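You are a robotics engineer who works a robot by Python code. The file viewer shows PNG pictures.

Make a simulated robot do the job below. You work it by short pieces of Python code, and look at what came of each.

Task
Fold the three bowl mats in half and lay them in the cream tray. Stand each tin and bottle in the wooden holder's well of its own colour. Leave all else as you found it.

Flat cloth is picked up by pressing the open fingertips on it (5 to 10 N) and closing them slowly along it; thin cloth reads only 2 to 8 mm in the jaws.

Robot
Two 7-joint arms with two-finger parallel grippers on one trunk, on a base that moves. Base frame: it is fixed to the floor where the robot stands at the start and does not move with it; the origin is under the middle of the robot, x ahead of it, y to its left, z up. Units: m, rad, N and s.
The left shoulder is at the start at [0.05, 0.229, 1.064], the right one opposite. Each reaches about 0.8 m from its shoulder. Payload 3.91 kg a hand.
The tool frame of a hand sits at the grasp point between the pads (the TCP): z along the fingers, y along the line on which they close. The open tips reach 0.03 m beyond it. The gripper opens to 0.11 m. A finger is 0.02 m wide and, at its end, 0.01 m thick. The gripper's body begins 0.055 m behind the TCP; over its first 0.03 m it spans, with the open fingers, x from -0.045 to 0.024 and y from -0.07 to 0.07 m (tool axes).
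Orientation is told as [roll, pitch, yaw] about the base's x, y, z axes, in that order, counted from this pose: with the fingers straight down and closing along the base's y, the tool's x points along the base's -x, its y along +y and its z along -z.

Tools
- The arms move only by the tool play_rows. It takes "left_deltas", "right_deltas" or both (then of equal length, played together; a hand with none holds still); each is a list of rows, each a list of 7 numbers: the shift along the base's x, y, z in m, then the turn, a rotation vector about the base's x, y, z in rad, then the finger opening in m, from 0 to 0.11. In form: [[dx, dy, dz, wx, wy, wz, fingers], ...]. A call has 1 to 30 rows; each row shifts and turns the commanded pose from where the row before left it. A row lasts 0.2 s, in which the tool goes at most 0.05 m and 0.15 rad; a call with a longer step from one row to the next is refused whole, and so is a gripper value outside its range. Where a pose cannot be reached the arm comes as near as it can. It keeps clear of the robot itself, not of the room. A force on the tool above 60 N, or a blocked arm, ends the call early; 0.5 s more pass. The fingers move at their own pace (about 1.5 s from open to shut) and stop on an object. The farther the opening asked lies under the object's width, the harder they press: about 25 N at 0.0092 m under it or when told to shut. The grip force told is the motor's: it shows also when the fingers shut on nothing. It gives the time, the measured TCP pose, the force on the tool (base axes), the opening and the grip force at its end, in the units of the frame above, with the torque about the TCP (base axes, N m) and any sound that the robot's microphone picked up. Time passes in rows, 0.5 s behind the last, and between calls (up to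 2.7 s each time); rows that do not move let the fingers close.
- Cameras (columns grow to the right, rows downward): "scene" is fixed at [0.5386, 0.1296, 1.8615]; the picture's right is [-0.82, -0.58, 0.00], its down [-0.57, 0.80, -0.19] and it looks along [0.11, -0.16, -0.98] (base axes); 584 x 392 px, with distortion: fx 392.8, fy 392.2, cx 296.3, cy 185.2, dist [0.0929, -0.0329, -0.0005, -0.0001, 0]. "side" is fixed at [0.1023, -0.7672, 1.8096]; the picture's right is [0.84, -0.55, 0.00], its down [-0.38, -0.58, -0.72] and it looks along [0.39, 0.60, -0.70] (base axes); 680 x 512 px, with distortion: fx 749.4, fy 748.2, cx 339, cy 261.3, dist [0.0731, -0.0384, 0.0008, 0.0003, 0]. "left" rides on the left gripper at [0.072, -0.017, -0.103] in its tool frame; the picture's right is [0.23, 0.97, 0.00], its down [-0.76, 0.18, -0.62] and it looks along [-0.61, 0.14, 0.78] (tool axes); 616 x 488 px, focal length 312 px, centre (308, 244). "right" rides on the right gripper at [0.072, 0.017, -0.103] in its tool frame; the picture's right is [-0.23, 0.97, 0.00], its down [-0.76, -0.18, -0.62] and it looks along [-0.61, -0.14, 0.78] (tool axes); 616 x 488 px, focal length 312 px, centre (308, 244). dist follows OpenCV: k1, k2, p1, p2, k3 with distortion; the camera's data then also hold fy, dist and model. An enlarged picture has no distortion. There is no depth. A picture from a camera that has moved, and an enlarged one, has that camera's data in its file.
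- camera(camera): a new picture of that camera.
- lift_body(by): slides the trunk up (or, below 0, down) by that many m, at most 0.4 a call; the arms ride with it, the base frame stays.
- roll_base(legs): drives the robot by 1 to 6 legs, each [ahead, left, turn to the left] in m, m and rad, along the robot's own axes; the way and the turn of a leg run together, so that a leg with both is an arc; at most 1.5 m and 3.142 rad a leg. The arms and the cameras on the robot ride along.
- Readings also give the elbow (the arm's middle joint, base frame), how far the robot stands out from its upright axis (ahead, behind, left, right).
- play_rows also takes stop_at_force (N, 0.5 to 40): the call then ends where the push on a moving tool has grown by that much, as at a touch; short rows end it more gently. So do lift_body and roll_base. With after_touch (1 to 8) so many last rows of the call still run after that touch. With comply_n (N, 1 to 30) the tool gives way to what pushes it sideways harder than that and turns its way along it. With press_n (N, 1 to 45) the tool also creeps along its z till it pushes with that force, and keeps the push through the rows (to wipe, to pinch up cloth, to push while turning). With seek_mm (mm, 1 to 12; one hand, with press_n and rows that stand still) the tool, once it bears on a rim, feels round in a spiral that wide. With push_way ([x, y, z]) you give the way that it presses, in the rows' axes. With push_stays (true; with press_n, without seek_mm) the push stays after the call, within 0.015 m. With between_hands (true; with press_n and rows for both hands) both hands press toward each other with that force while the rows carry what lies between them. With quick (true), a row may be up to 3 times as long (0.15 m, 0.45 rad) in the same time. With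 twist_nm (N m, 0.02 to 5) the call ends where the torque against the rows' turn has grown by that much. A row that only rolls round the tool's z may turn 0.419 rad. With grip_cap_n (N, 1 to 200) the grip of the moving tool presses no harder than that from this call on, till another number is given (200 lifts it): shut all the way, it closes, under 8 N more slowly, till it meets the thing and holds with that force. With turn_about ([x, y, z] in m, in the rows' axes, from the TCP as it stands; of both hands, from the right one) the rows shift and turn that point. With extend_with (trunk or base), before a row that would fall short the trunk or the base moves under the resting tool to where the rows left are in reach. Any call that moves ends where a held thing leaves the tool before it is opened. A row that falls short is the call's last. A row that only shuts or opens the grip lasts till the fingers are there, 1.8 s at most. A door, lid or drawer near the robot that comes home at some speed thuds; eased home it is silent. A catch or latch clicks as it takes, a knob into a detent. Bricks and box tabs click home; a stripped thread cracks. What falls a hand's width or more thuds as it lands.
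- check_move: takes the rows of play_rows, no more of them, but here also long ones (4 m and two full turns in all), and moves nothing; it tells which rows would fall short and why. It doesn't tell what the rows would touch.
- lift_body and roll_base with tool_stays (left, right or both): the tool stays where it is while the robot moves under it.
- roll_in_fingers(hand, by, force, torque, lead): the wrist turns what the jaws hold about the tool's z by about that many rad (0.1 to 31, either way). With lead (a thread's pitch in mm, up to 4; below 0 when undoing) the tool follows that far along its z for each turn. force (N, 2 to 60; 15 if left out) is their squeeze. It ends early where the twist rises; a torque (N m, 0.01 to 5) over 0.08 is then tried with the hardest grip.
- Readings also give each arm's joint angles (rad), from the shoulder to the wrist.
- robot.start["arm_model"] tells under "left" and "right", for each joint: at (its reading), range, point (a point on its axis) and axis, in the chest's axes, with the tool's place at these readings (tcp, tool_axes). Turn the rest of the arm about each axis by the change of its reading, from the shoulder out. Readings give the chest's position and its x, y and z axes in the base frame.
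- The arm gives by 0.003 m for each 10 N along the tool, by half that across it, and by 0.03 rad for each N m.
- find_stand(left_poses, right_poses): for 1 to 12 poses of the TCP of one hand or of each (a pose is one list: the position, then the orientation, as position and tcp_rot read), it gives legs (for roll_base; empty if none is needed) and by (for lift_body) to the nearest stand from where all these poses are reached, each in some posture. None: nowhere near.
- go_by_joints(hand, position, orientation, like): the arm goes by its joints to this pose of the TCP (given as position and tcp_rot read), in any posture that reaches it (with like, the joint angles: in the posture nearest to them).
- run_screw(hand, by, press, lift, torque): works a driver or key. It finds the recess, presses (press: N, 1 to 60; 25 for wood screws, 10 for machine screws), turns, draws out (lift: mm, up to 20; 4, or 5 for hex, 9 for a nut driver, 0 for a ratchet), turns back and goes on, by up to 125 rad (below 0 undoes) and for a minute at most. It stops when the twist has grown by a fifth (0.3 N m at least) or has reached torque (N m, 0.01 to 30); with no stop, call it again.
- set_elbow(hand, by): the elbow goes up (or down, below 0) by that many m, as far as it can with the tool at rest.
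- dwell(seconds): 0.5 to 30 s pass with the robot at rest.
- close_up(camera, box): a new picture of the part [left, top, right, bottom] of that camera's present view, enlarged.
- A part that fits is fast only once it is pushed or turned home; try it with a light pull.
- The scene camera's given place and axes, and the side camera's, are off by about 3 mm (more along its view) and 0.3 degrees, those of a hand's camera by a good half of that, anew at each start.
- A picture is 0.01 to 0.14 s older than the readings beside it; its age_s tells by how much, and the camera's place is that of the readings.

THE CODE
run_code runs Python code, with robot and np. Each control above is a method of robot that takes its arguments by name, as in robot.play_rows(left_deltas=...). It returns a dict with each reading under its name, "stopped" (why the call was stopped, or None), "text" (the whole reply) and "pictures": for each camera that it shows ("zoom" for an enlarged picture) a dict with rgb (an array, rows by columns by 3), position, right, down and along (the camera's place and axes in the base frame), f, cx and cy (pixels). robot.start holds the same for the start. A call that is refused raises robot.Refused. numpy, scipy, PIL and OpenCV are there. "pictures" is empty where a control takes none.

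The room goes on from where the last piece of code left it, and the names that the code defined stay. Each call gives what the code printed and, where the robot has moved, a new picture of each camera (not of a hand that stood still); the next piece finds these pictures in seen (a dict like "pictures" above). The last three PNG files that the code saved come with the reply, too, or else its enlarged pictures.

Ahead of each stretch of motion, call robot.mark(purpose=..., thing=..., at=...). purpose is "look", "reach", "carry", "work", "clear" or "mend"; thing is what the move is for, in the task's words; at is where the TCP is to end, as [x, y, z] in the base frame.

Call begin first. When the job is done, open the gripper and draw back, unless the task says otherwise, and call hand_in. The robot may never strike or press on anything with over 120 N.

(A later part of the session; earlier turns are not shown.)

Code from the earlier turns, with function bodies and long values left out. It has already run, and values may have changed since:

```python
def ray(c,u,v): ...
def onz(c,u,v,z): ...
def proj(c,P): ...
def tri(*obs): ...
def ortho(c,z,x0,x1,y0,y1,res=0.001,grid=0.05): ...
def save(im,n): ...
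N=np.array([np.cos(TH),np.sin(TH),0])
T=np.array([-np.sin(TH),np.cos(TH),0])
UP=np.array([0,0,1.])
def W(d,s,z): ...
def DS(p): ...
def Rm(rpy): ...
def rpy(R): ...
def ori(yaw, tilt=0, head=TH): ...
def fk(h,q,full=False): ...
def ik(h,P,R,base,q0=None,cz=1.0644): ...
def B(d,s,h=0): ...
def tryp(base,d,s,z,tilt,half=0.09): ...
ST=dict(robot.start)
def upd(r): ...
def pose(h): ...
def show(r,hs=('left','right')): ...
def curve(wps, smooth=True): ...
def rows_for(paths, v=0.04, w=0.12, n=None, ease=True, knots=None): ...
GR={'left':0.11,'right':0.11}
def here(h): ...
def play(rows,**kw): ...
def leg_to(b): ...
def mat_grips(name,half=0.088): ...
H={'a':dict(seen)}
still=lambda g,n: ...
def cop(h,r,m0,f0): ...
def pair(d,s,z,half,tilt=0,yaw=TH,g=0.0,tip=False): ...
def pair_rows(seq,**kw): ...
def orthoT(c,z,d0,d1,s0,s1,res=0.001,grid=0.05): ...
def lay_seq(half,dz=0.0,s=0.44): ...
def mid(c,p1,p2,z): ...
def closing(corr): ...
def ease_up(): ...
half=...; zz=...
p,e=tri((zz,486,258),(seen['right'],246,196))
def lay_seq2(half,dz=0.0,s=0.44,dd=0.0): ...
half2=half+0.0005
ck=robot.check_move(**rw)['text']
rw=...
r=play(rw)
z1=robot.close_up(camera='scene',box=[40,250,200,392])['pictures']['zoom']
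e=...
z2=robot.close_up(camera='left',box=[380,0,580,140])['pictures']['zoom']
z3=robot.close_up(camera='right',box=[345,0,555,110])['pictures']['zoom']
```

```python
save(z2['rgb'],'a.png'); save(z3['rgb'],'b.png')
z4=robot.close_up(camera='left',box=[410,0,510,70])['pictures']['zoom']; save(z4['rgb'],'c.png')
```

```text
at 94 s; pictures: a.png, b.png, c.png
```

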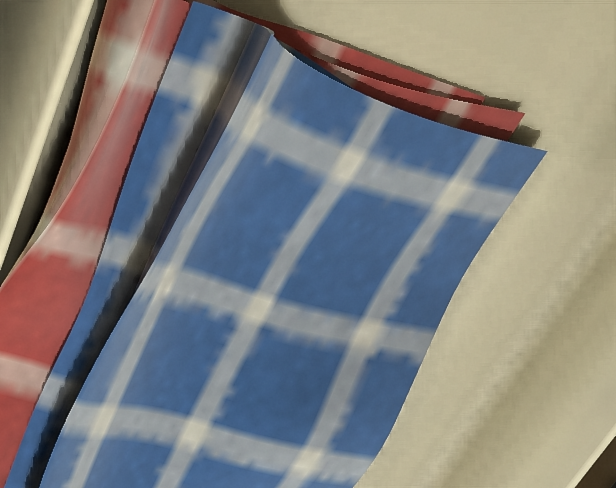

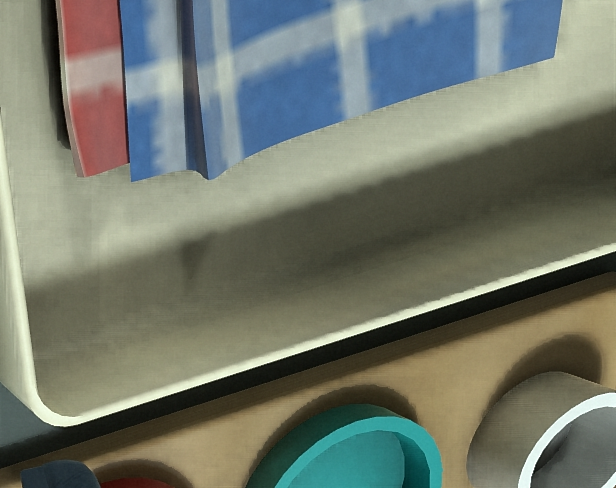

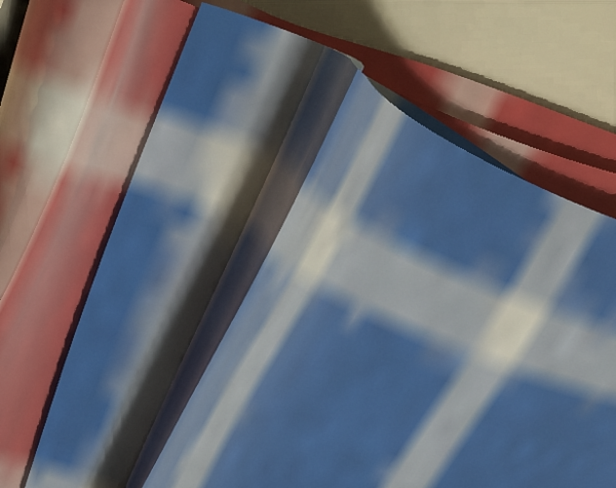

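```python
gp,a=mat_grips('yellow'); gp['right']=gp['right']-N*0.005+T*0.003; print({h:DS(p) for h,p in gp.items()},a)
robot.mark(purpose='reach',thing='yellow bowl mat',at=list(gp['right']+UP*0.832))
r=upd(robot.roll_base(legs=[[0.0,0.0,-0.31]])); show(r)
H['n']={k:robot.camera(camera=k)['pictures'][k] for k in('left','right','scene','side')}
rw=rows_for({h:[here(h),(gp[h]*0.6+pose(h)[0]*[0.4,0.4,0]+UP*0.925,ori(a-np.pi/2-0.1,0.08),0.06),(gp[h]+UP*0.872,ori(a-np.pi/2),0.07)] for h in('left','right')},v=0.03)
ck=robot.check_move(**rw)['text']; print(len(rw['left_deltas']),ck)
if ck.startswith('every') and r['stopped'] is None: r=play(rw); show(r)
```

```text
{'left': array([0.1476, 0.0975, 0.    ]), 'right': array([ 0.1372, -0.0754,  0.    ])} 0.12056471844913069
t 95.8 stopped None base [0.1356, 0.2291, -0.004] chest z 1.0665
  left dsz [0.2819 0.312  0.9555] rot [0.223, 0.002, -1.732] F [0.3, 0.0, -0.1] w 0.0449 g 0.0 q [1.658, 0.545, -1.461, 1.571, 1.475, -1.583, -0.707]
  right dsz [0.228  0.1451 0.9524] rot [0.222, -0.005, -1.736] F [-0.4, 0.3, -0.2] w 0.044 g 0.0 q [1.946, 0.328, -1.843, 1.569, -1.433, 1.391, -0.206]
  | stops so far: 1
11 every row is in reach
t 98.6 stopped None base [0.1356, 0.2291, -0.006] chest z 1.0671
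  left dsz [0.1472 0.0974 0.8714] rot [0.002, -0.002, -1.45] F [0.1, 0.0, -0.1] w 0.069 g 0.1 q [1.518, -0.094, -1.524, 1.286, 1.504, -1.602, -0.068]
  right dsz [ 0.1367 -0.0761  0.8717] rot [-0.002, 0.004, -1.456] F [-0.3, 0.0, -0.1] w 0.0689 g 0.1 q [1.85, 1.002, -1.946, 1.829, -1.457, 1.4, -0.901]
  | left joints allow a turn about the tool's z of: [2.793, -2.967] / right joints allow a turn about the tool's z of: [3.84, -2.094] / stops so far: 1
at 99 s; pictures: scene, right, left, side
```

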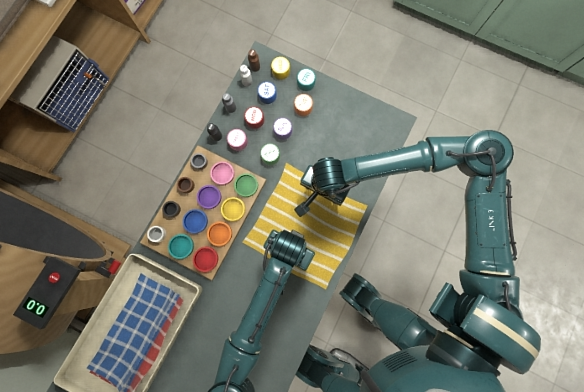

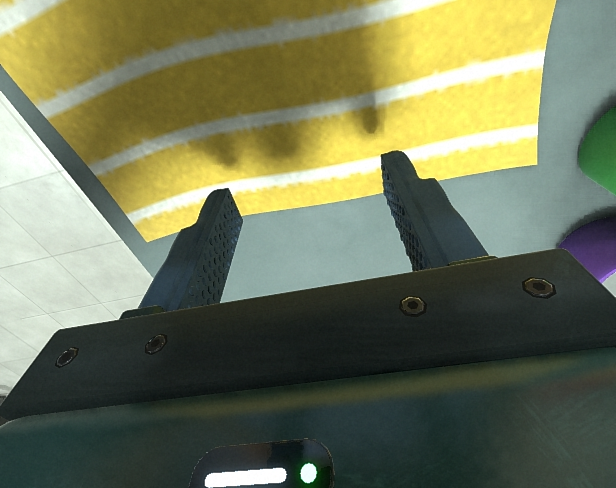

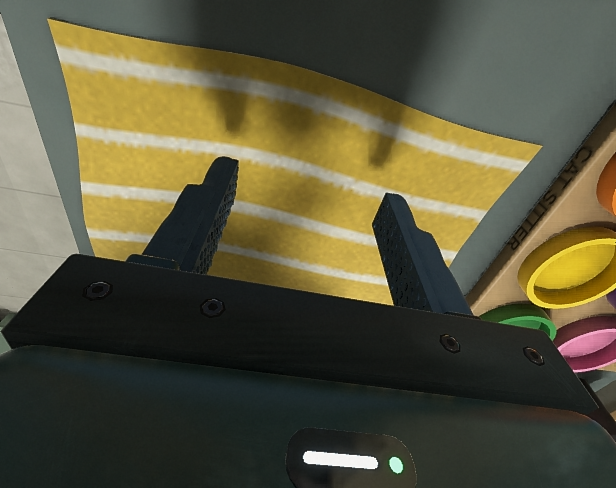

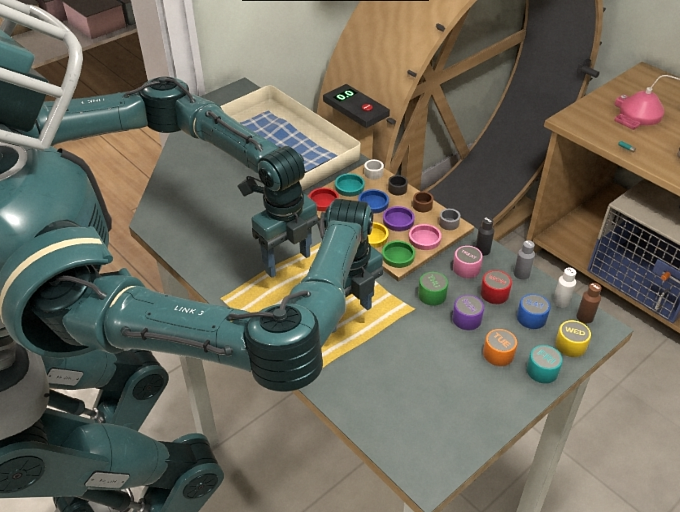

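```python
H['o']=dict(seen)
ml=mid(seen['left'],(48,18),(543,146),0.804); mr=mid(seen['right'],(146,242),(537,165),0.802)
tt=np.array([-np.sin(a),np.cos(a),0])
tg={'left':ml-tt*0.037,'right':mr+tt*0.038}
for h in tg: tg[h][2]=0.838
print({h:DS(p) for h,p in tg.items()})
TL={'left':0.002,'right':-0.009}
rw=rows_for({h:[here(h),(tg[h],ori(a-np.pi/2,TL[h],a),0.066)] for h in tg},n=5)
r=play(rw); show(r)
M0={h:(np.array(r[h+'_moment']),np.array(r[h+'_wrist_force'])) for h in tg}
robot.mark(purpose='work',thing='yellow bowl mat',at=list(tg['right']-UP*0.006))
r=play({'left_deltas':still(0.066,6),'right_deltas':still(0.066,6)},press_n=8.5); show(r)
print({h:cop(h,r,*M0[h]) for h in tg})
```

```text
[0.0213 0.14   0.804 ] [0.2737 0.132  0.804 ] [0.1475 0.136  0.804 ] 0.2525128298296312
[ 0.0095 -0.1066  0.802 ] [ 0.2667 -0.1159  0.802 ] [ 0.1381 -0.1112  0.802 ] 0.2574135813630749
{'left': array([0.1464, 0.099 , 0.838 ]), 'right': array([ 0.1392, -0.0733,  0.838 ])}
t 100.0 stopped None base [0.1356, 0.2291, -0.006] chest z 1.067
  left dsz [0.1469 0.099  0.8379] rot [-0.002, 0.005, -1.449] F [0.1, 0.1, 0.0] w 0.0659 g 0.1 q [1.477, -0.094, -1.58, 1.278, 1.482, -1.55, -0.073]
  right dsz [ 0.1393 -0.073   0.838 ] rot [-0.009, -0.002, -1.447] F [-0.1, -0.3, -0.1] w 0.0659 g 0.0 q [1.78, 0.976, -1.967, 1.81, -1.503, 1.337, -0.895]
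  | left joints allow a turn about the tool's z of: [2.793, -3.316] / right joints allow a turn about the tool's z of: [3.84, -2.094] / stops so far: 1
t 101.3 stopped None base [0.1356, 0.2291, -0.006] chest z 1.0673
  left dsz [0.1466 0.0992 0.8349] rot [0.002, 0.002, -1.449] F [0.6, 0.8, 8.0] w 0.0659 g 0.1 q [1.47, -0.094, -1.583, 1.276, 1.473, -1.541, -0.073]
  right dsz [ 0.1387 -0.0728  0.8315] rot [-0.002, -0.002, -1.449] F [-2.6, -2.1, 9.6] w 0.0657 g 0.1 q [1.763, 0.976, -1.969, 1.808, -1.52, 1.318, -0.892]
  | left joints allow a turn about the tool's z of: [2.793, -3.142] / right joints allow a turn about the tool's z of: [3.84, -2.094] / stops so far: 1
{'left': (np.float64(0.0030706377259258444), np.float64(-0.0005936614827668726)), 'right': (np.float64(0.017188941534651093), np.float64(-0.00011273394222018164))}
at 101 s; pictures: scene, right, left, side
```

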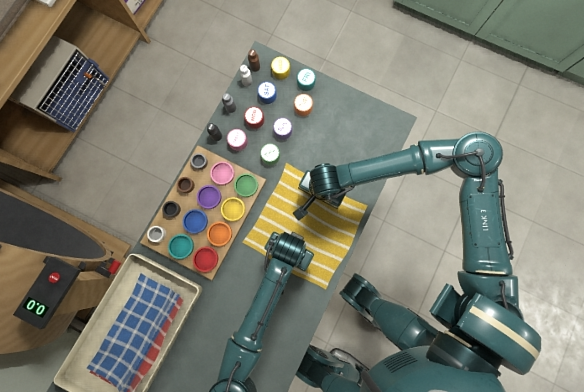

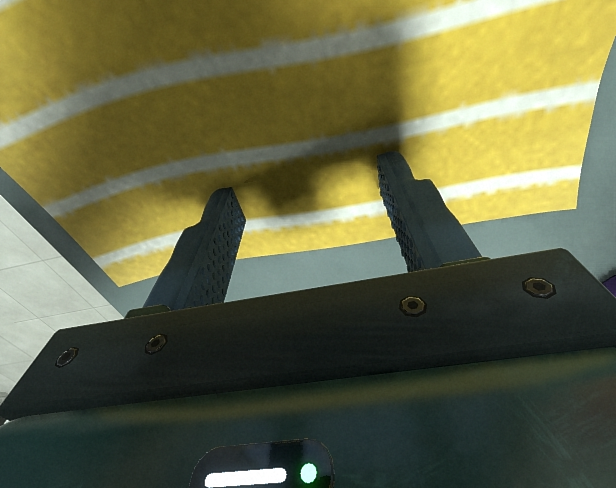

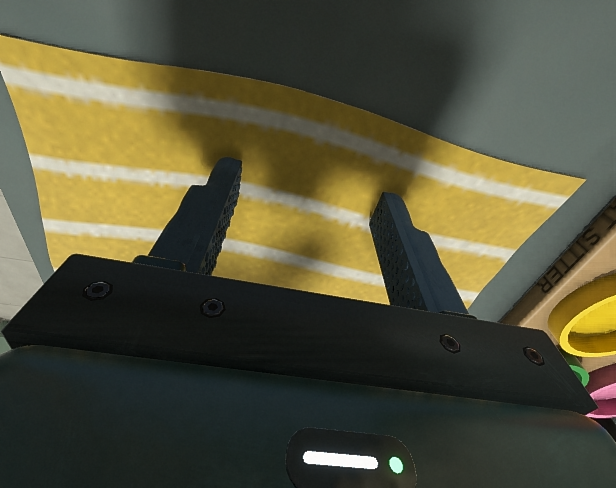

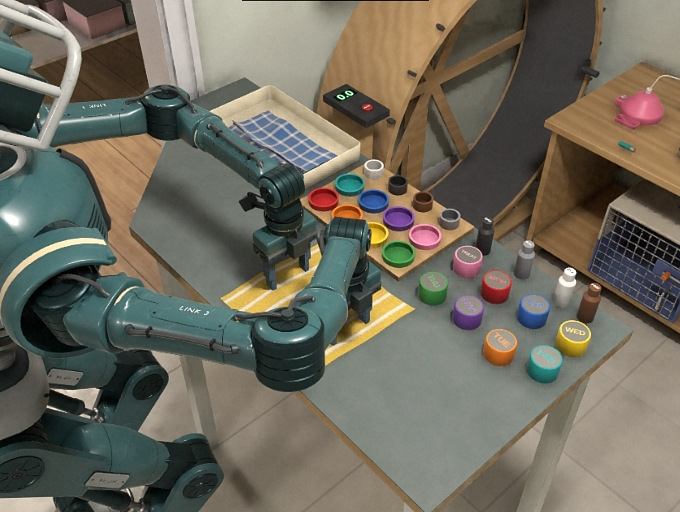

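```python
w=T*-0.006; sh=-np.cross(w,[0,0,-0.03])-N*0.0006
r=play({'right_deltas':[[*map(float,sh),*map(float,w),0.066]]+still(0.066,2)},press_n=9); show(r,['right']); cp=cop('right',r,*M0['right']); print(cp)
if abs(cp[0])<0.008:
    cl=[[0,0,0,0,0,0,float(g)] for g in [0.059,0.052,0.045,0.038,0.031,0.023,0.015,0.0]]
    r=play({'left_deltas':cl,'right_deltas':cl},press_n=8.5); show(r)
```

```text
t 102.1 stopped None base [0.1356, 0.2291, -0.006] chest z 1.0672
  right dsz [ 0.1386 -0.0727  0.8315] rot [0.0, -0.003, -1.449] F [-1.8, -2.0, 9.4] w 0.0657 g 0.1 q [1.763, 0.976, -1.969, 1.81, -1.522, 1.318, -0.89]
  | right joints allow a turn about the tool's z of: [3.84, -2.094] / stops so far: 1
(np.float64(-0.001644719827515293), np.float64(0.002486226715682994))
t 105.4 stopped stopped in row 7 (left hand): the held thing left the tool; the commanded pose is now the measured one base [0.1356, 0.2291, -0.006] chest z 1.0668
  left dsz [0.1463 0.0979 0.8348] rot [0.002, -0.007, -1.452] F [-0.7, -1.2, 1.3] w 0.0151 g 0.2 q [1.466, -0.089, -1.578, 1.286, 1.47, -1.538, -0.072]
  right dsz [ 0.1396 -0.0723  0.8319] rot [-0.003, -0.005, -1.443] F [-0.4, 0.4, 1.4] w 0.0144 g 0.3 q [1.763, 0.972, -1.963, 1.808, -1.52, 1.325, -0.892]
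  | left joints allow a turn about the tool's z of: [2.793, -3.142] / right joints allow a turn about the tool's z of: [3.84, -2.094] / stops so far: 1 / stopped in row 7 (left hand): the held thing left the tool; the commanded pose is now the measured one
at 105 s; pictures: scene, right, left, side
```

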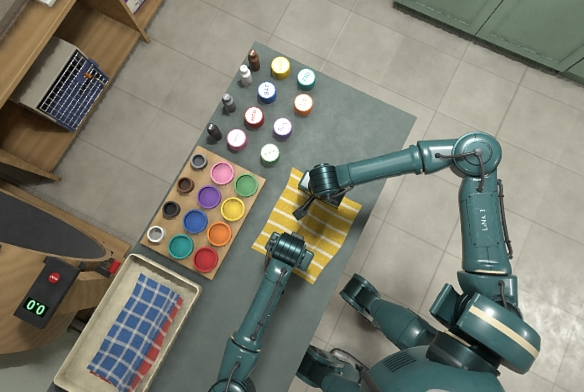

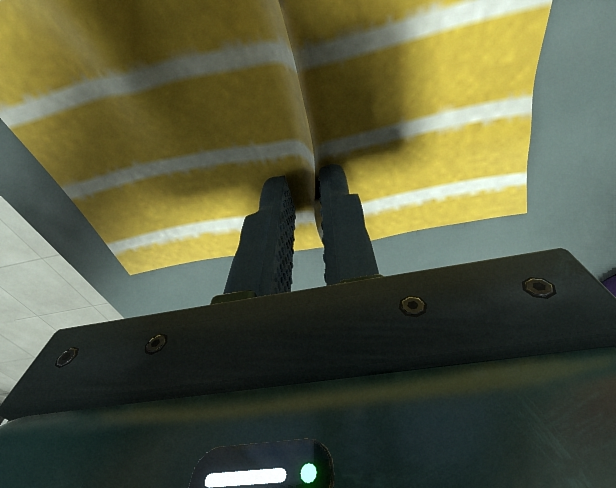

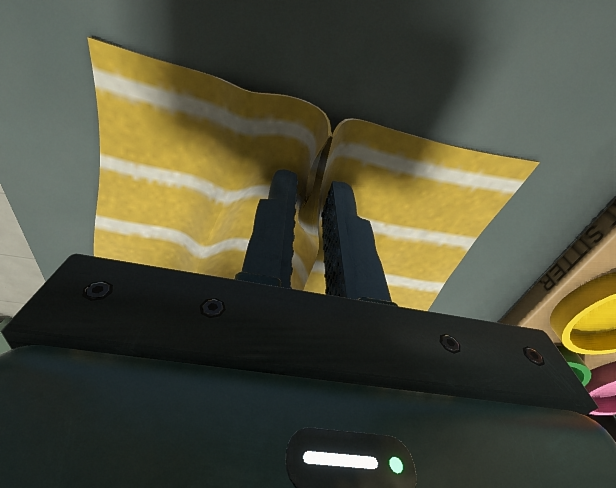

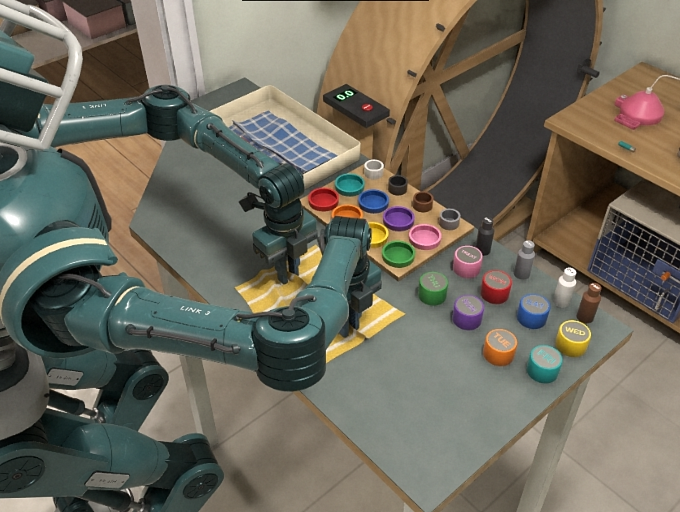

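```python
H['p']=dict(seen)
ml=mid(seen['left'],(88,37),(541,162),0.8045); mr=mid(seen['right'],(130,275),(527,213),0.802)
z2=robot.close_up(camera='left',box=[200,60,420,290])['pictures']['zoom']
z3=robot.close_up(camera='right',box=[180,0,440,290])['pictures']['zoom']
z1=robot.close_up(camera='side',box=[225,240,420,375])['pictures']['zoom']
```

```text
[0.0567 0.1442 0.8045] [0.2457 0.1339 0.8045] [0.1512 0.1391 0.8045] 0.18926168985336606
[ 0.0223 -0.1013  0.802 ] [ 0.2451 -0.1128  0.802 ] [ 0.1337 -0.107   0.802 ] 0.22313818623329817
at 105 s; pictures: 132_zoom.png, 133_zoom.png, 134_zoom.png
```

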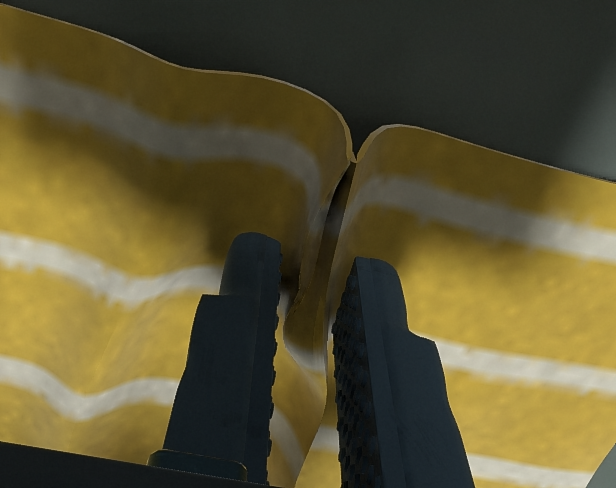

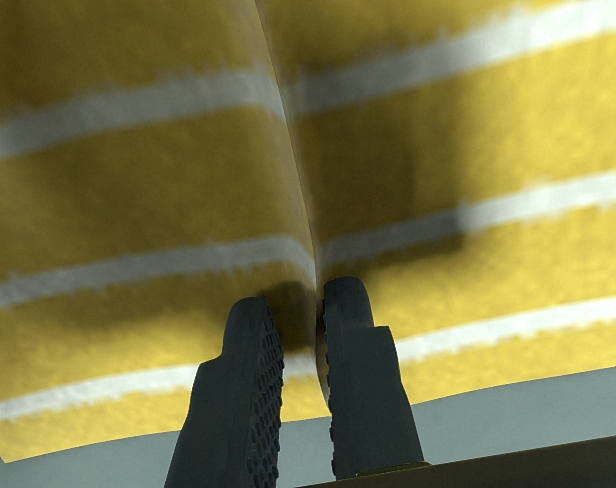

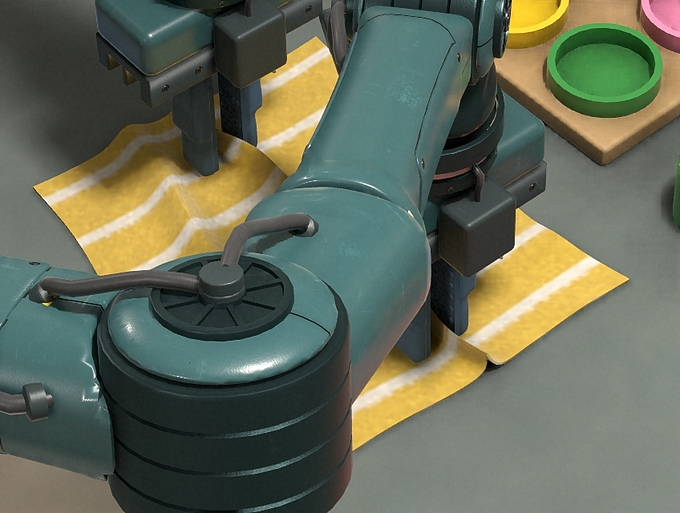

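```python
robot.mark(purpose='mend',thing='yellow bowl mat',at=list(W(0.1345,-0.072,0.832)))
GR['left']=0.015
dn=W(0.1345,-0.0725,0)-pose('right')[0]
r=play({'right_deltas':[[0,0,0.004,0,0,0,0.018],[dn[0],dn[1],0.001,0,0,0,0.04],[0,0,0,0,0,0,0.04]]}); show(r,['right'])
M0['right']=(np.array(r['right_moment']),np.array(r['right_wrist_force']))
r=play({'right_deltas':still(0.04,6),'left_deltas':still(0.015,6)},press_n=7); show(r); print(cop('right',r,*M0['right']),cop('left',r,*M0['left']))
```

```text
t 106.2 stopped None base [0.1356, 0.2291, -0.006] chest z 1.067
  right dsz [ 0.135  -0.072   0.8362] rot [-0.004, -0.007, -1.444] F [-0.3, -0.2, -0.1] w 0.0398 g 0.1 q [1.772, 0.986, -1.96, 1.831, -1.522, 1.335, -0.883]
  | right joints allow a turn about the tool's z of: [3.84, -2.094] / stops so far: 1
t 107.6 stopped None base [0.1356, 0.2291, -0.006] chest z 1.0671
  left dsz [0.1462 0.0978 0.8346] rot [0.005, -0.007, -1.452] F [-0.1, -0.4, 7.9] w 0.0151 g 0.1 q [1.464, -0.091, -1.578, 1.285, 1.466, -1.538, -0.072]
  right dsz [ 0.1349 -0.0724  0.8314] rot [0.0, -0.007, -1.443] F [-1.4, -1.4, 7.1] w 0.0398 g 0.1 q [1.761, 0.986, -1.962, 1.829, -1.532, 1.325, -0.883]
  | left joints allow a turn about the tool's z of: [2.793, -3.142] / right joints allow a turn about the tool's z of: [3.84, -2.094] / stops so far: 1
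(np.float64(-0.00020902530362005057), np.float64(0.0050893540328640205)) (np.float64(-0.0019561306220138037), np.float64(0.007339798340175705))
at 108 s; pictures: scene, right, side
```

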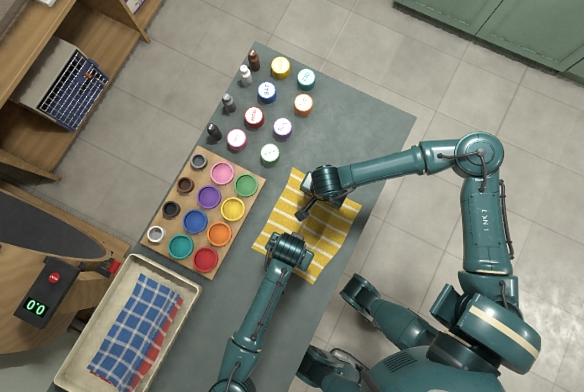

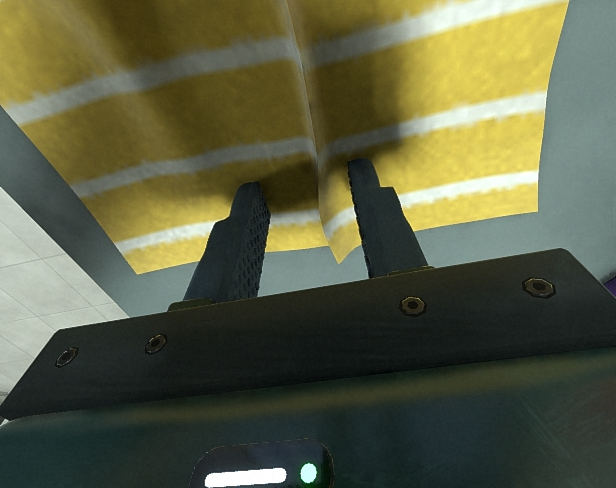

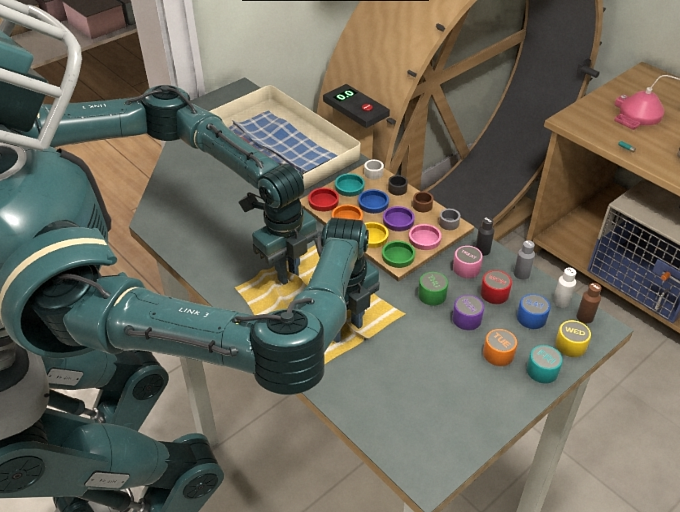

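```python
robot.mark(purpose='work',thing='yellow bowl mat',at=list(pose('right')[0]))
gs=[0.032,0.024,0.015,0.0]
r=play({'right_deltas':[[0,0,0,0,0,0,g] for g in gs],'left_deltas':[[0,0,0,0,0,0,min(g,0.015)] for g in gs]},press_n=7); show(r)
cl_=robot.camera(camera='left')['pictures']['left']; save(cl_['rgb'],'a.png')
```

```text
t 114.1 stopped None base [0.1356, 0.2291, -0.006] chest z 1.0671
  left dsz [0.1462 0.0978 0.8347] rot [0.005, -0.009, -1.45] F [-0.6, -0.9, 5.6] w 0.0062 g 3.3 q [1.461, -0.089, -1.573, 1.288, 1.461, -1.538, -0.07]
  right dsz [ 0.1363 -0.0716  0.8316] rot [0.002, -0.002, -1.444] F [1.7, 1.3, 7.0] w 0.0064 g 4.6 q [1.756, 0.986, -1.957, 1.826, -1.529, 1.321, -0.887]
  | left joints allow a turn about the tool's z of: [2.793, -3.142] / right joints allow a turn about the tool's z of: [3.84, -2.094] / stops so far: 1
at 114 s; pictures: scene, right, left, side, a.png
```

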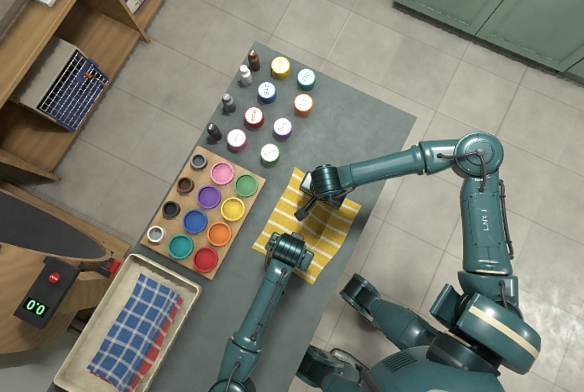

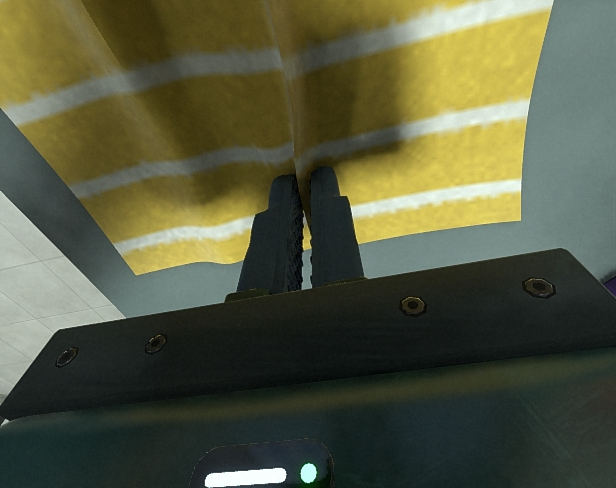

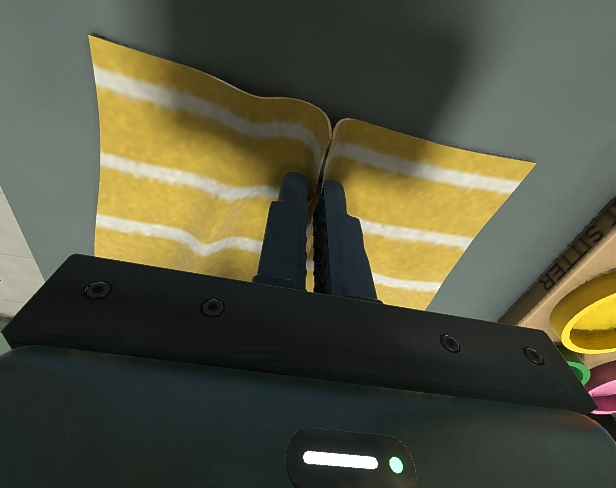

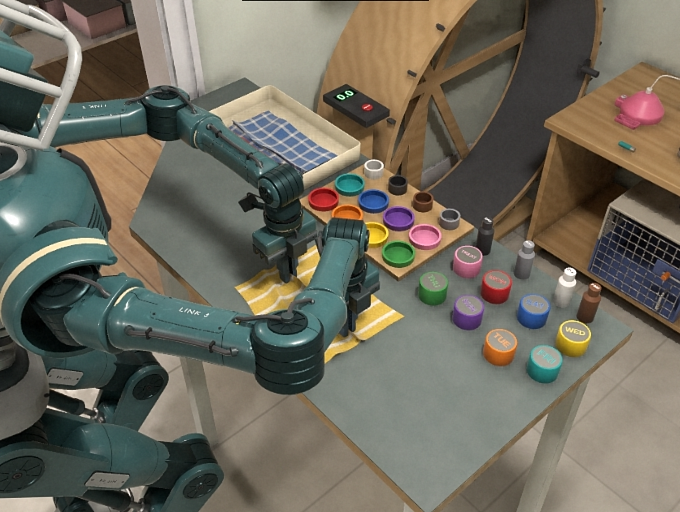

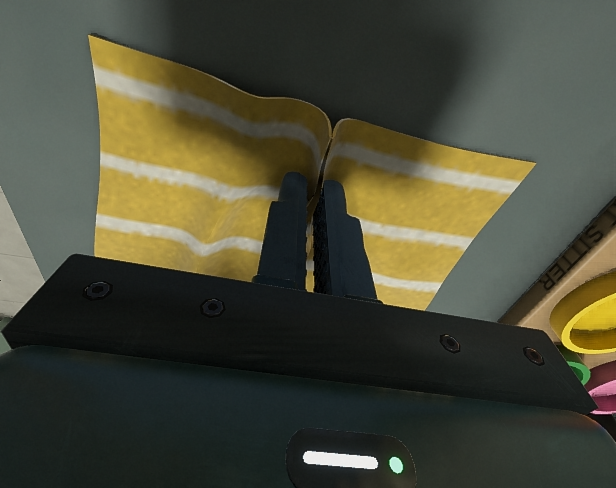

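```python
H['q']=dict(seen)
ml=mid(seen['left'],(88,34),(536,162),0.8045); mr=mid(seen['right'],(136,276),(520,220),0.802)
z3=robot.close_up(camera='right',box=[120,80,420,310])['pictures']['zoom']
z1=robot.close_up(camera='side',box=[310,290,410,365])['pictures']['zoom']
z2=robot.close_up(camera='scene',box=[245,155,375,290])['pictures']['zoom']
```

```text
[0.0571 0.1451 0.8045] [0.2434 0.1336 0.8045] [0.1502 0.1393 0.8045] 0.1866657810627768
[ 0.023  -0.1012  0.802 ] [ 0.2392 -0.1158  0.802 ] [ 0.1311 -0.1085  0.802 ] 0.2166200274498755
at 114 s; pictures: 141_zoom.png, 142_zoom.png, 143_zoom.png
```

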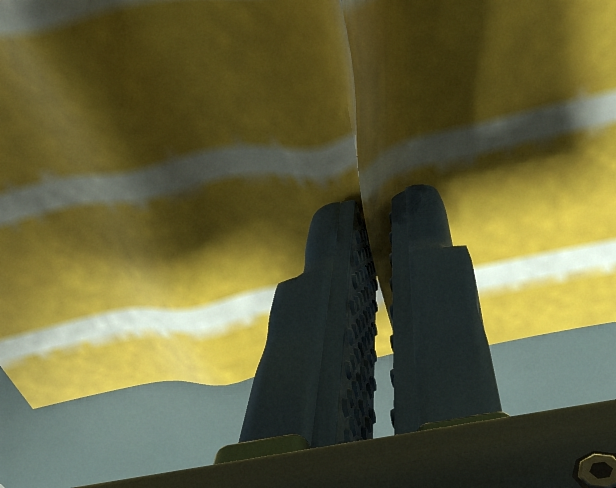

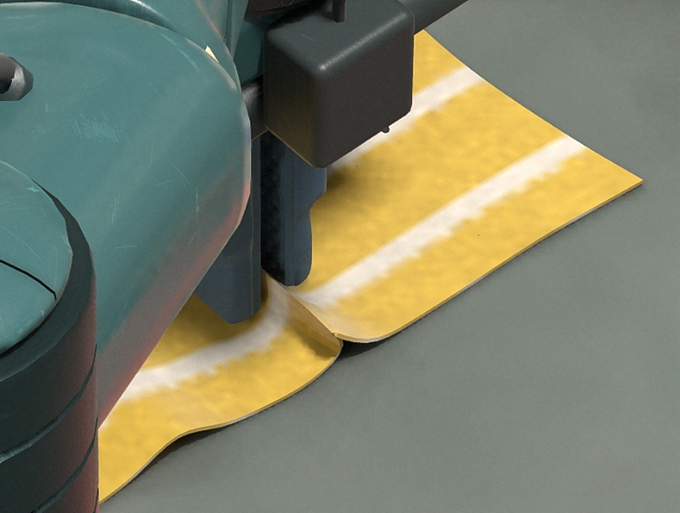

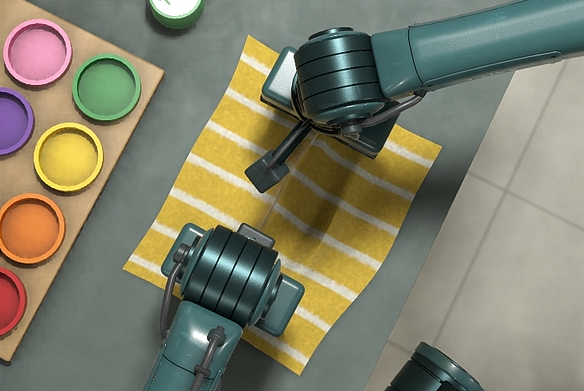

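```python
if ease_up():
    pl,pr=pose('left')[0],pose('right')[0]; half=np.linalg.norm((pl-pr)[:2])/2+0.0003; c=DS((pl+pr)/2); print(half,c); half2=half+0.001
    robot.mark(purpose='work',thing='yellow bowl mat',at=list(W(0.18,0.08,1.0)))
    seq=[pair(c[0],c[1],0.905,half,yaw=0.1,tip=True),pair(0.165,0.07,0.965,half2,tilt=0.04,yaw=0.02,tip=True),pair(0.18,0.16,0.975,half2,tilt=0.08,yaw=-0.1,tip=True)]
    rw=pair_rows(seq,v=0.025,w=0.08); ck=robot.check_move(**rw)['text']; print(len(rw['left_deltas']),ck)
    if ck.startswith('every'):
        r=play(rw); show(r)
        zz=robot.close_up(camera='side',box=[200,130,420,320])['pictures']['zoom']
```

```text
t 115.6 stopped None base [0.1356, 0.2291, -0.006] chest z 1.0669
  left dsz [0.1467 0.0981 0.841 ] rot [0.005, -0.009, -1.45] F [0.1, -0.3, -0.3] w 0.0029 g 24.9 q [1.471, -0.086, -1.564, 1.293, 1.468, -1.55, -0.068]
  right dsz [ 0.1348 -0.0733  0.8371] rot [-0.002, -0.002, -1.443] F [-0.3, 0.1, -0.2] w 0.0022 g 24.9 q [1.768, 0.995, -1.951, 1.831, -1.52, 1.339, -0.89]
  | left joints allow a turn about the tool's z of: [2.793, -3.316] / right joints allow a turn about the tool's z of: [3.84, -2.094] / stops so far: 1
0.08623557179655 [0.1408 0.0124 0.839 ]
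14 every row is in reach
t 118.8 stopped None base [0.1356, 0.2291, -0.006] chest z 1.0669
  left dsz [0.1991 0.2444 1.0066] rot [0.077, 0.007, -1.67] F [0.0, -0.6, -0.2] w 0.0029 g 25.3 q [1.754, 0.346, -1.401, 1.58, 1.676, -1.773, -0.414]
  right dsz [0.156  0.077  1.0035] rot [0.082, -0.002, -1.669] F [0.0, 0.4, -0.3] w 0.0022 g 25.3 q [2.044, 0.616, -1.765, 1.789, -1.257, 1.55, -0.339]
  | left joints allow a turn about the tool's z of: [2.443, -3.491] / right joints allow a turn about the tool's z of: [3.665, -2.618] / stops so far: 1
at 119 s; pictures: scene, right, left, side, 147_zoom.png
```

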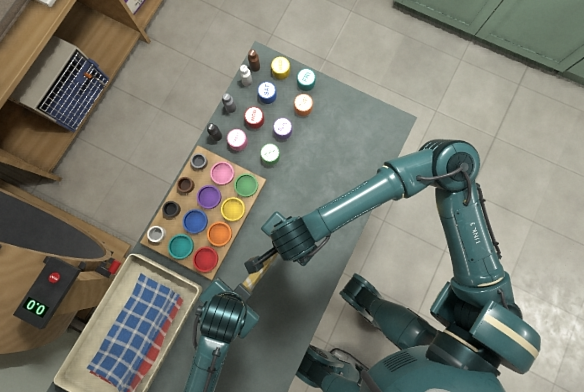

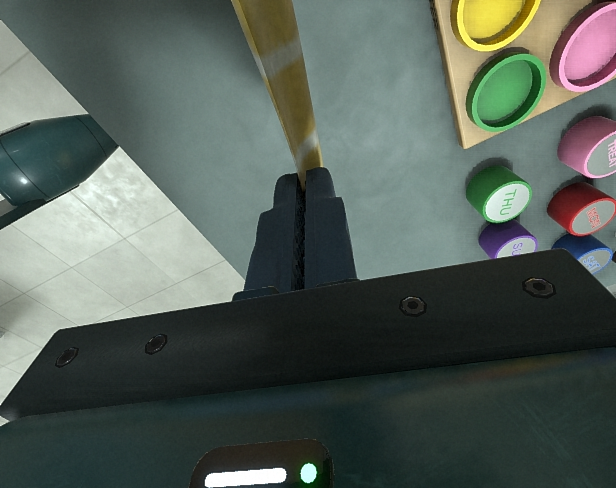

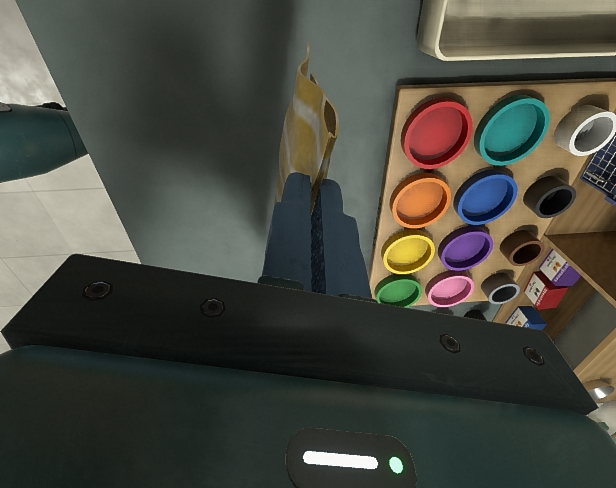

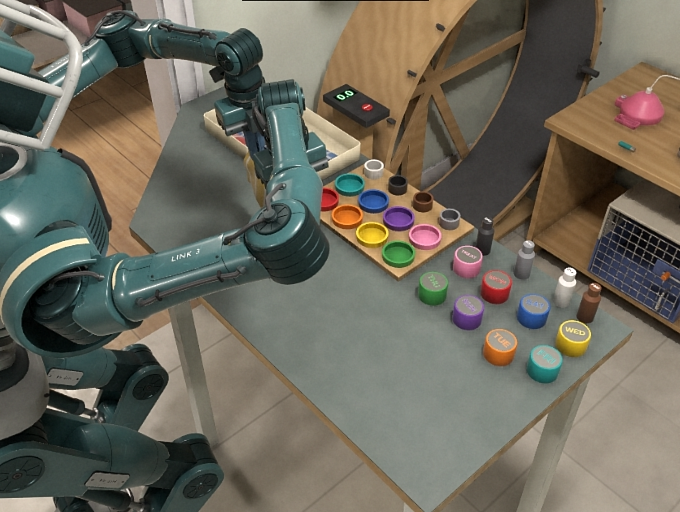

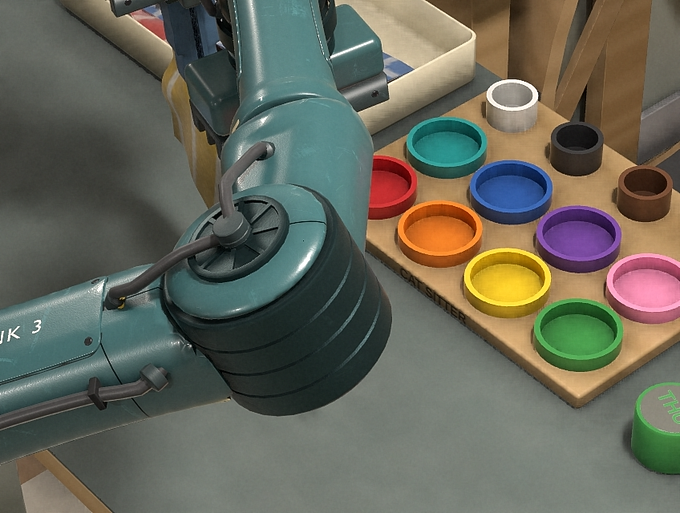

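```python
H['r']=dict(seen)
robot.mark(purpose='carry',thing='yellow bowl mat',at=list(W(0.35,0.35,0.862)))
r=upd(robot.roll_base(legs=[[0.0,0.0,0.317]])); show(r); print(DS(r['robot x, y, heading'][:2]))
half2=half+0.0015
seq=[pair(0.33,0.42,0.982,half2,tilt=0.35,tip=True),pair(0.467,0.44,0.957,half2,tilt=0.7,tip=True)]
rw=pair_rows(seq,v=0.027,w=0.08); ck=robot.check_move(**rw)['text']; print(len(rw['left_deltas']),ck)
if ck.startswith('every') and r['stopped'] is None:
    r=play(rw); show(r)
    zz=robot.close_up(camera='side',box=[250,60,380,180])['pictures']['zoom']
```

```text
t 120.6 stopped None base [0.136, 0.2315, 0.312] chest z 1.0669
  left dsz [0.1848 0.3903 1.0067] rot [0.077, 0.007, -1.354] F [0.2, -0.6, -0.1] w 0.0029 g 24.9 q [1.754, 0.346, -1.401, 1.58, 1.676, -1.775, -0.415]
  right dsz [0.1965 0.2174 1.0034] rot [0.082, 0.0, -1.353] F [-0.4, 0.2, -0.3] w 0.0022 g 25.2 q [2.044, 0.618, -1.765, 1.789, -1.257, 1.55, -0.339]
  | stops so far: 1
[-0.2625  0.2741  0.    ]
14 every row is in reach
t 123.9 stopped None base [0.1359, 0.2315, 0.314] chest z 1.0678
  left dsz [0.4476 0.5282 0.9809] rot [0.698, -0.001, -1.419] F [0.3, -0.5, 0.0] w 0.0029 g 25.4 q [1.607, 0.241, -1.393, 0.759, 1.208, -1.072, -1.175]
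  right dsz [0.4478 0.353  0.979 ] rot [0.7, -0.002, -1.419] F [-0.9, 0.8, -0.2] w 0.0022 g 24.9 q [1.792, -0.047, -1.906, 0.696, -1.744, 1.101, -0.559]
  | left joints allow a turn about the tool's z of: [1.745, -4.363] / right joints allow a turn about the tool's z of: [3.491, -2.443] / stops so far: 1
at 124 s; pictures: scene, right, left, side, 152_zoom.png
```

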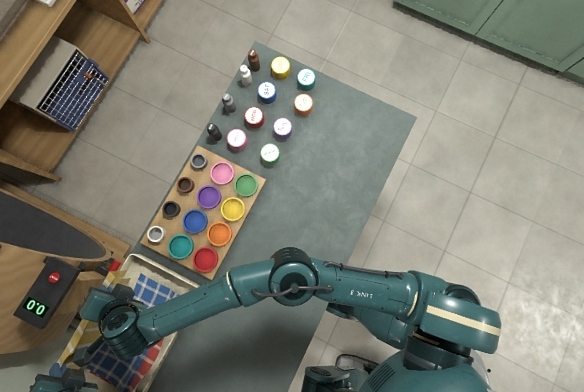

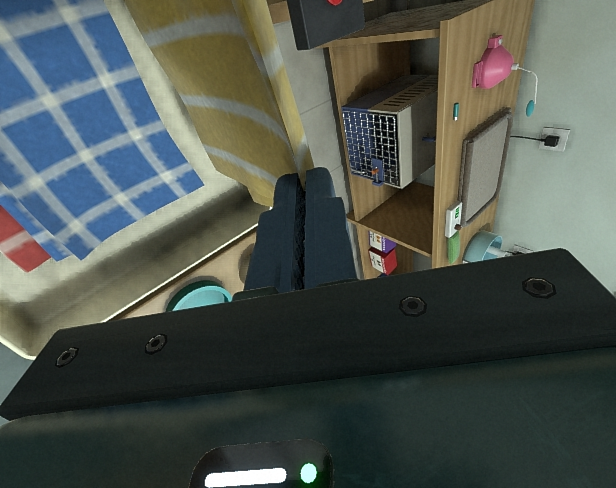

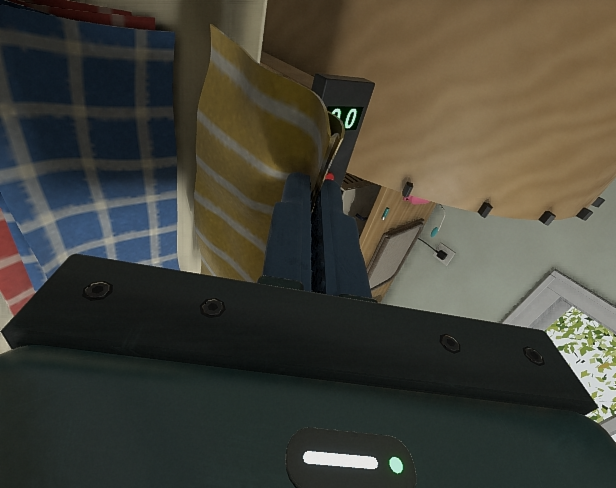

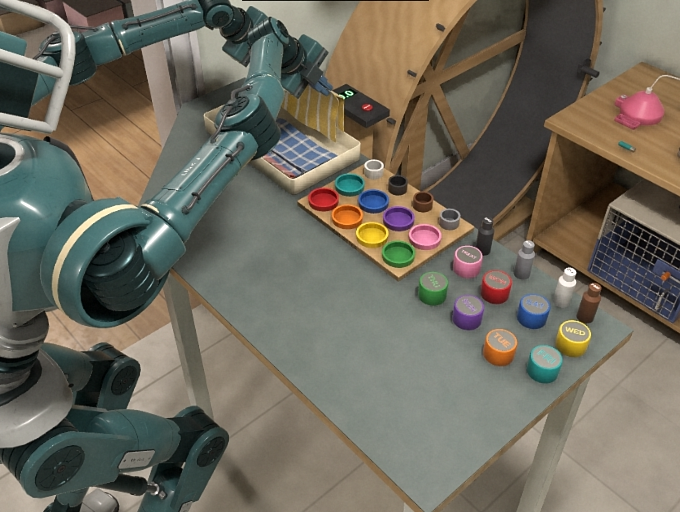

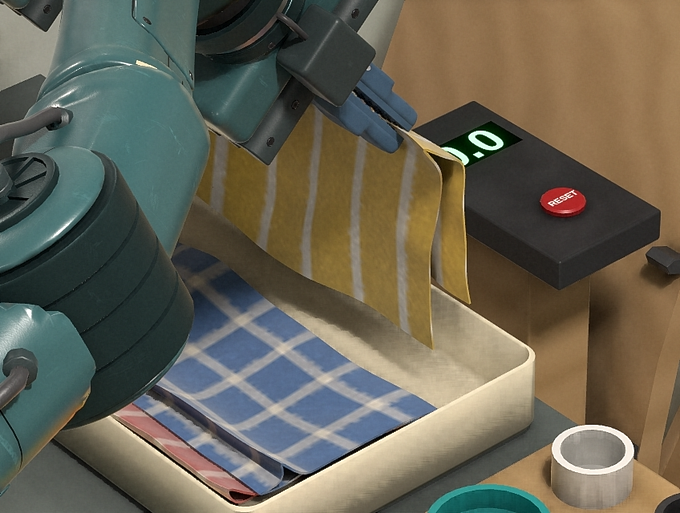

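```python
H['s']=dict(seen)
def ons(c,u,v,s_):
    o,d=ray(c,u,v); return DS(o+d*(s_-DS(o)[1])/(d@T))
z1=robot.close_up(camera='scene',box=[70,245,170,320])['pictures']['zoom']
z3=robot.close_up(camera='right',box=[140,60,340,230])['pictures']['zoom']
for s_ in(0.305,0.315): print(ons(zz,432,349,s_),ons(zz,470,303,s_))
print(DS(tri((zz,432,349),(seen['right'],250,198))[0]),tri((zz,432,349),(seen['right'],250,198))[1])
for s_ in(0.57,0.575,0.58): print(ons(seen['left'],210,25,s_))
```

```text
[0.456  0.305  0.8539] [0.482 0.305 0.87 ]
[0.4649 0.315  0.8445] [0.4911 0.315  0.8607]
[0.4724 0.3128 0.8484] 0.00873990777175266
[0.4884 0.57   0.8081]
[0.4688 0.575  0.8469]
[0.4493 0.58   0.8857]
at 126 s; pictures: 154_zoom.png, 155_zoom.png
```

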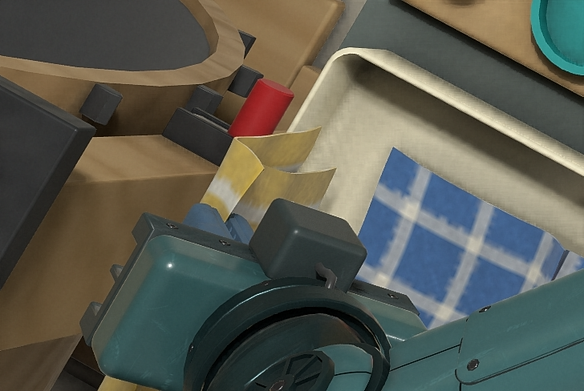

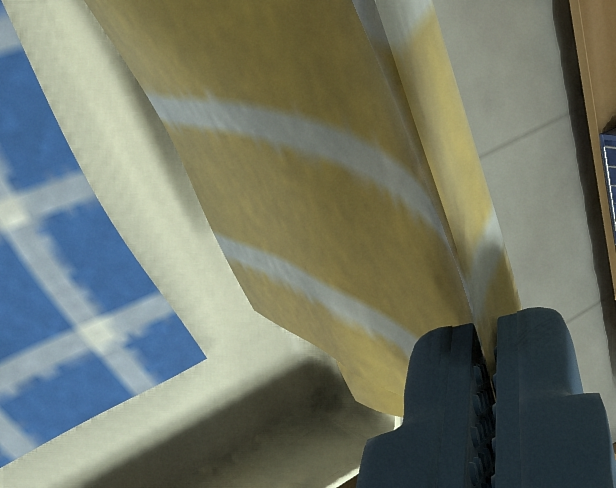

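```python
print(DS(tri((zz,432,349),(z3,255,310),(z1,337,168))[0]),DS(tri((zz,470,303),(z3,355,400),(z1,321,127))[0]))
pts=[(0.459,0.934,0.69),(0.442,0.917,0.66),(0.418,0.900,0.62),(0.393,0.879,0.56),(0.373,0.855,0.51),(0.362,0.836,0.48)]
rw=pair_rows([pair(d,0.44,z_,half2,tilt=tl,tip=True) for d,z_,tl in pts],v=0.013,w=0.05); ck=robot.check_move(**rw)['text']; print(len(rw['left_deltas']),ck)
if ck.startswith('every'):
    r=play(rw); show(r)
    z2=robot.close_up(camera='left',box=[270,50,490,230])['pictures']['zoom']
    z1=robot.close_up(camera='scene',box=[40,250,200,392])['pictures']['zoom']
    z3=robot.close_up(camera='side',box=[270,115,350,185])['pictures']['zoom']
```

```text
[0.4788 0.3319 0.8277] [0.4836 0.3105 0.8641]
15 every row is in reach
t 129.1 stopped None base [0.1359, 0.2315, 0.314] chest z 1.067
  left dsz [0.3483 0.5272 0.8642] rot [0.483, 0.0, -1.421] F [0.3, -0.7, 0.0] w 0.0029 g 24.9 q [1.475, 0.501, -1.524, 1.276, 1.196, -1.157, -0.897]
  right dsz [0.3471 0.3519 0.8605] rot [0.484, -0.004, -1.419] F [-0.6, 0.9, -0.2] w 0.0022 g 25.4 q [1.74, 0.094, -1.991, 1.178, -1.744, 1.121, -0.223]
  | left joints allow a turn about the tool's z of: [2.094, -4.712] / right joints allow a turn about the tool's z of: [3.316, -2.793] / stops so far: 1
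at 129 s; pictures: scene, right, left, side, 158_zoom.png, 159_zoom.png, 160_zoom.png
```

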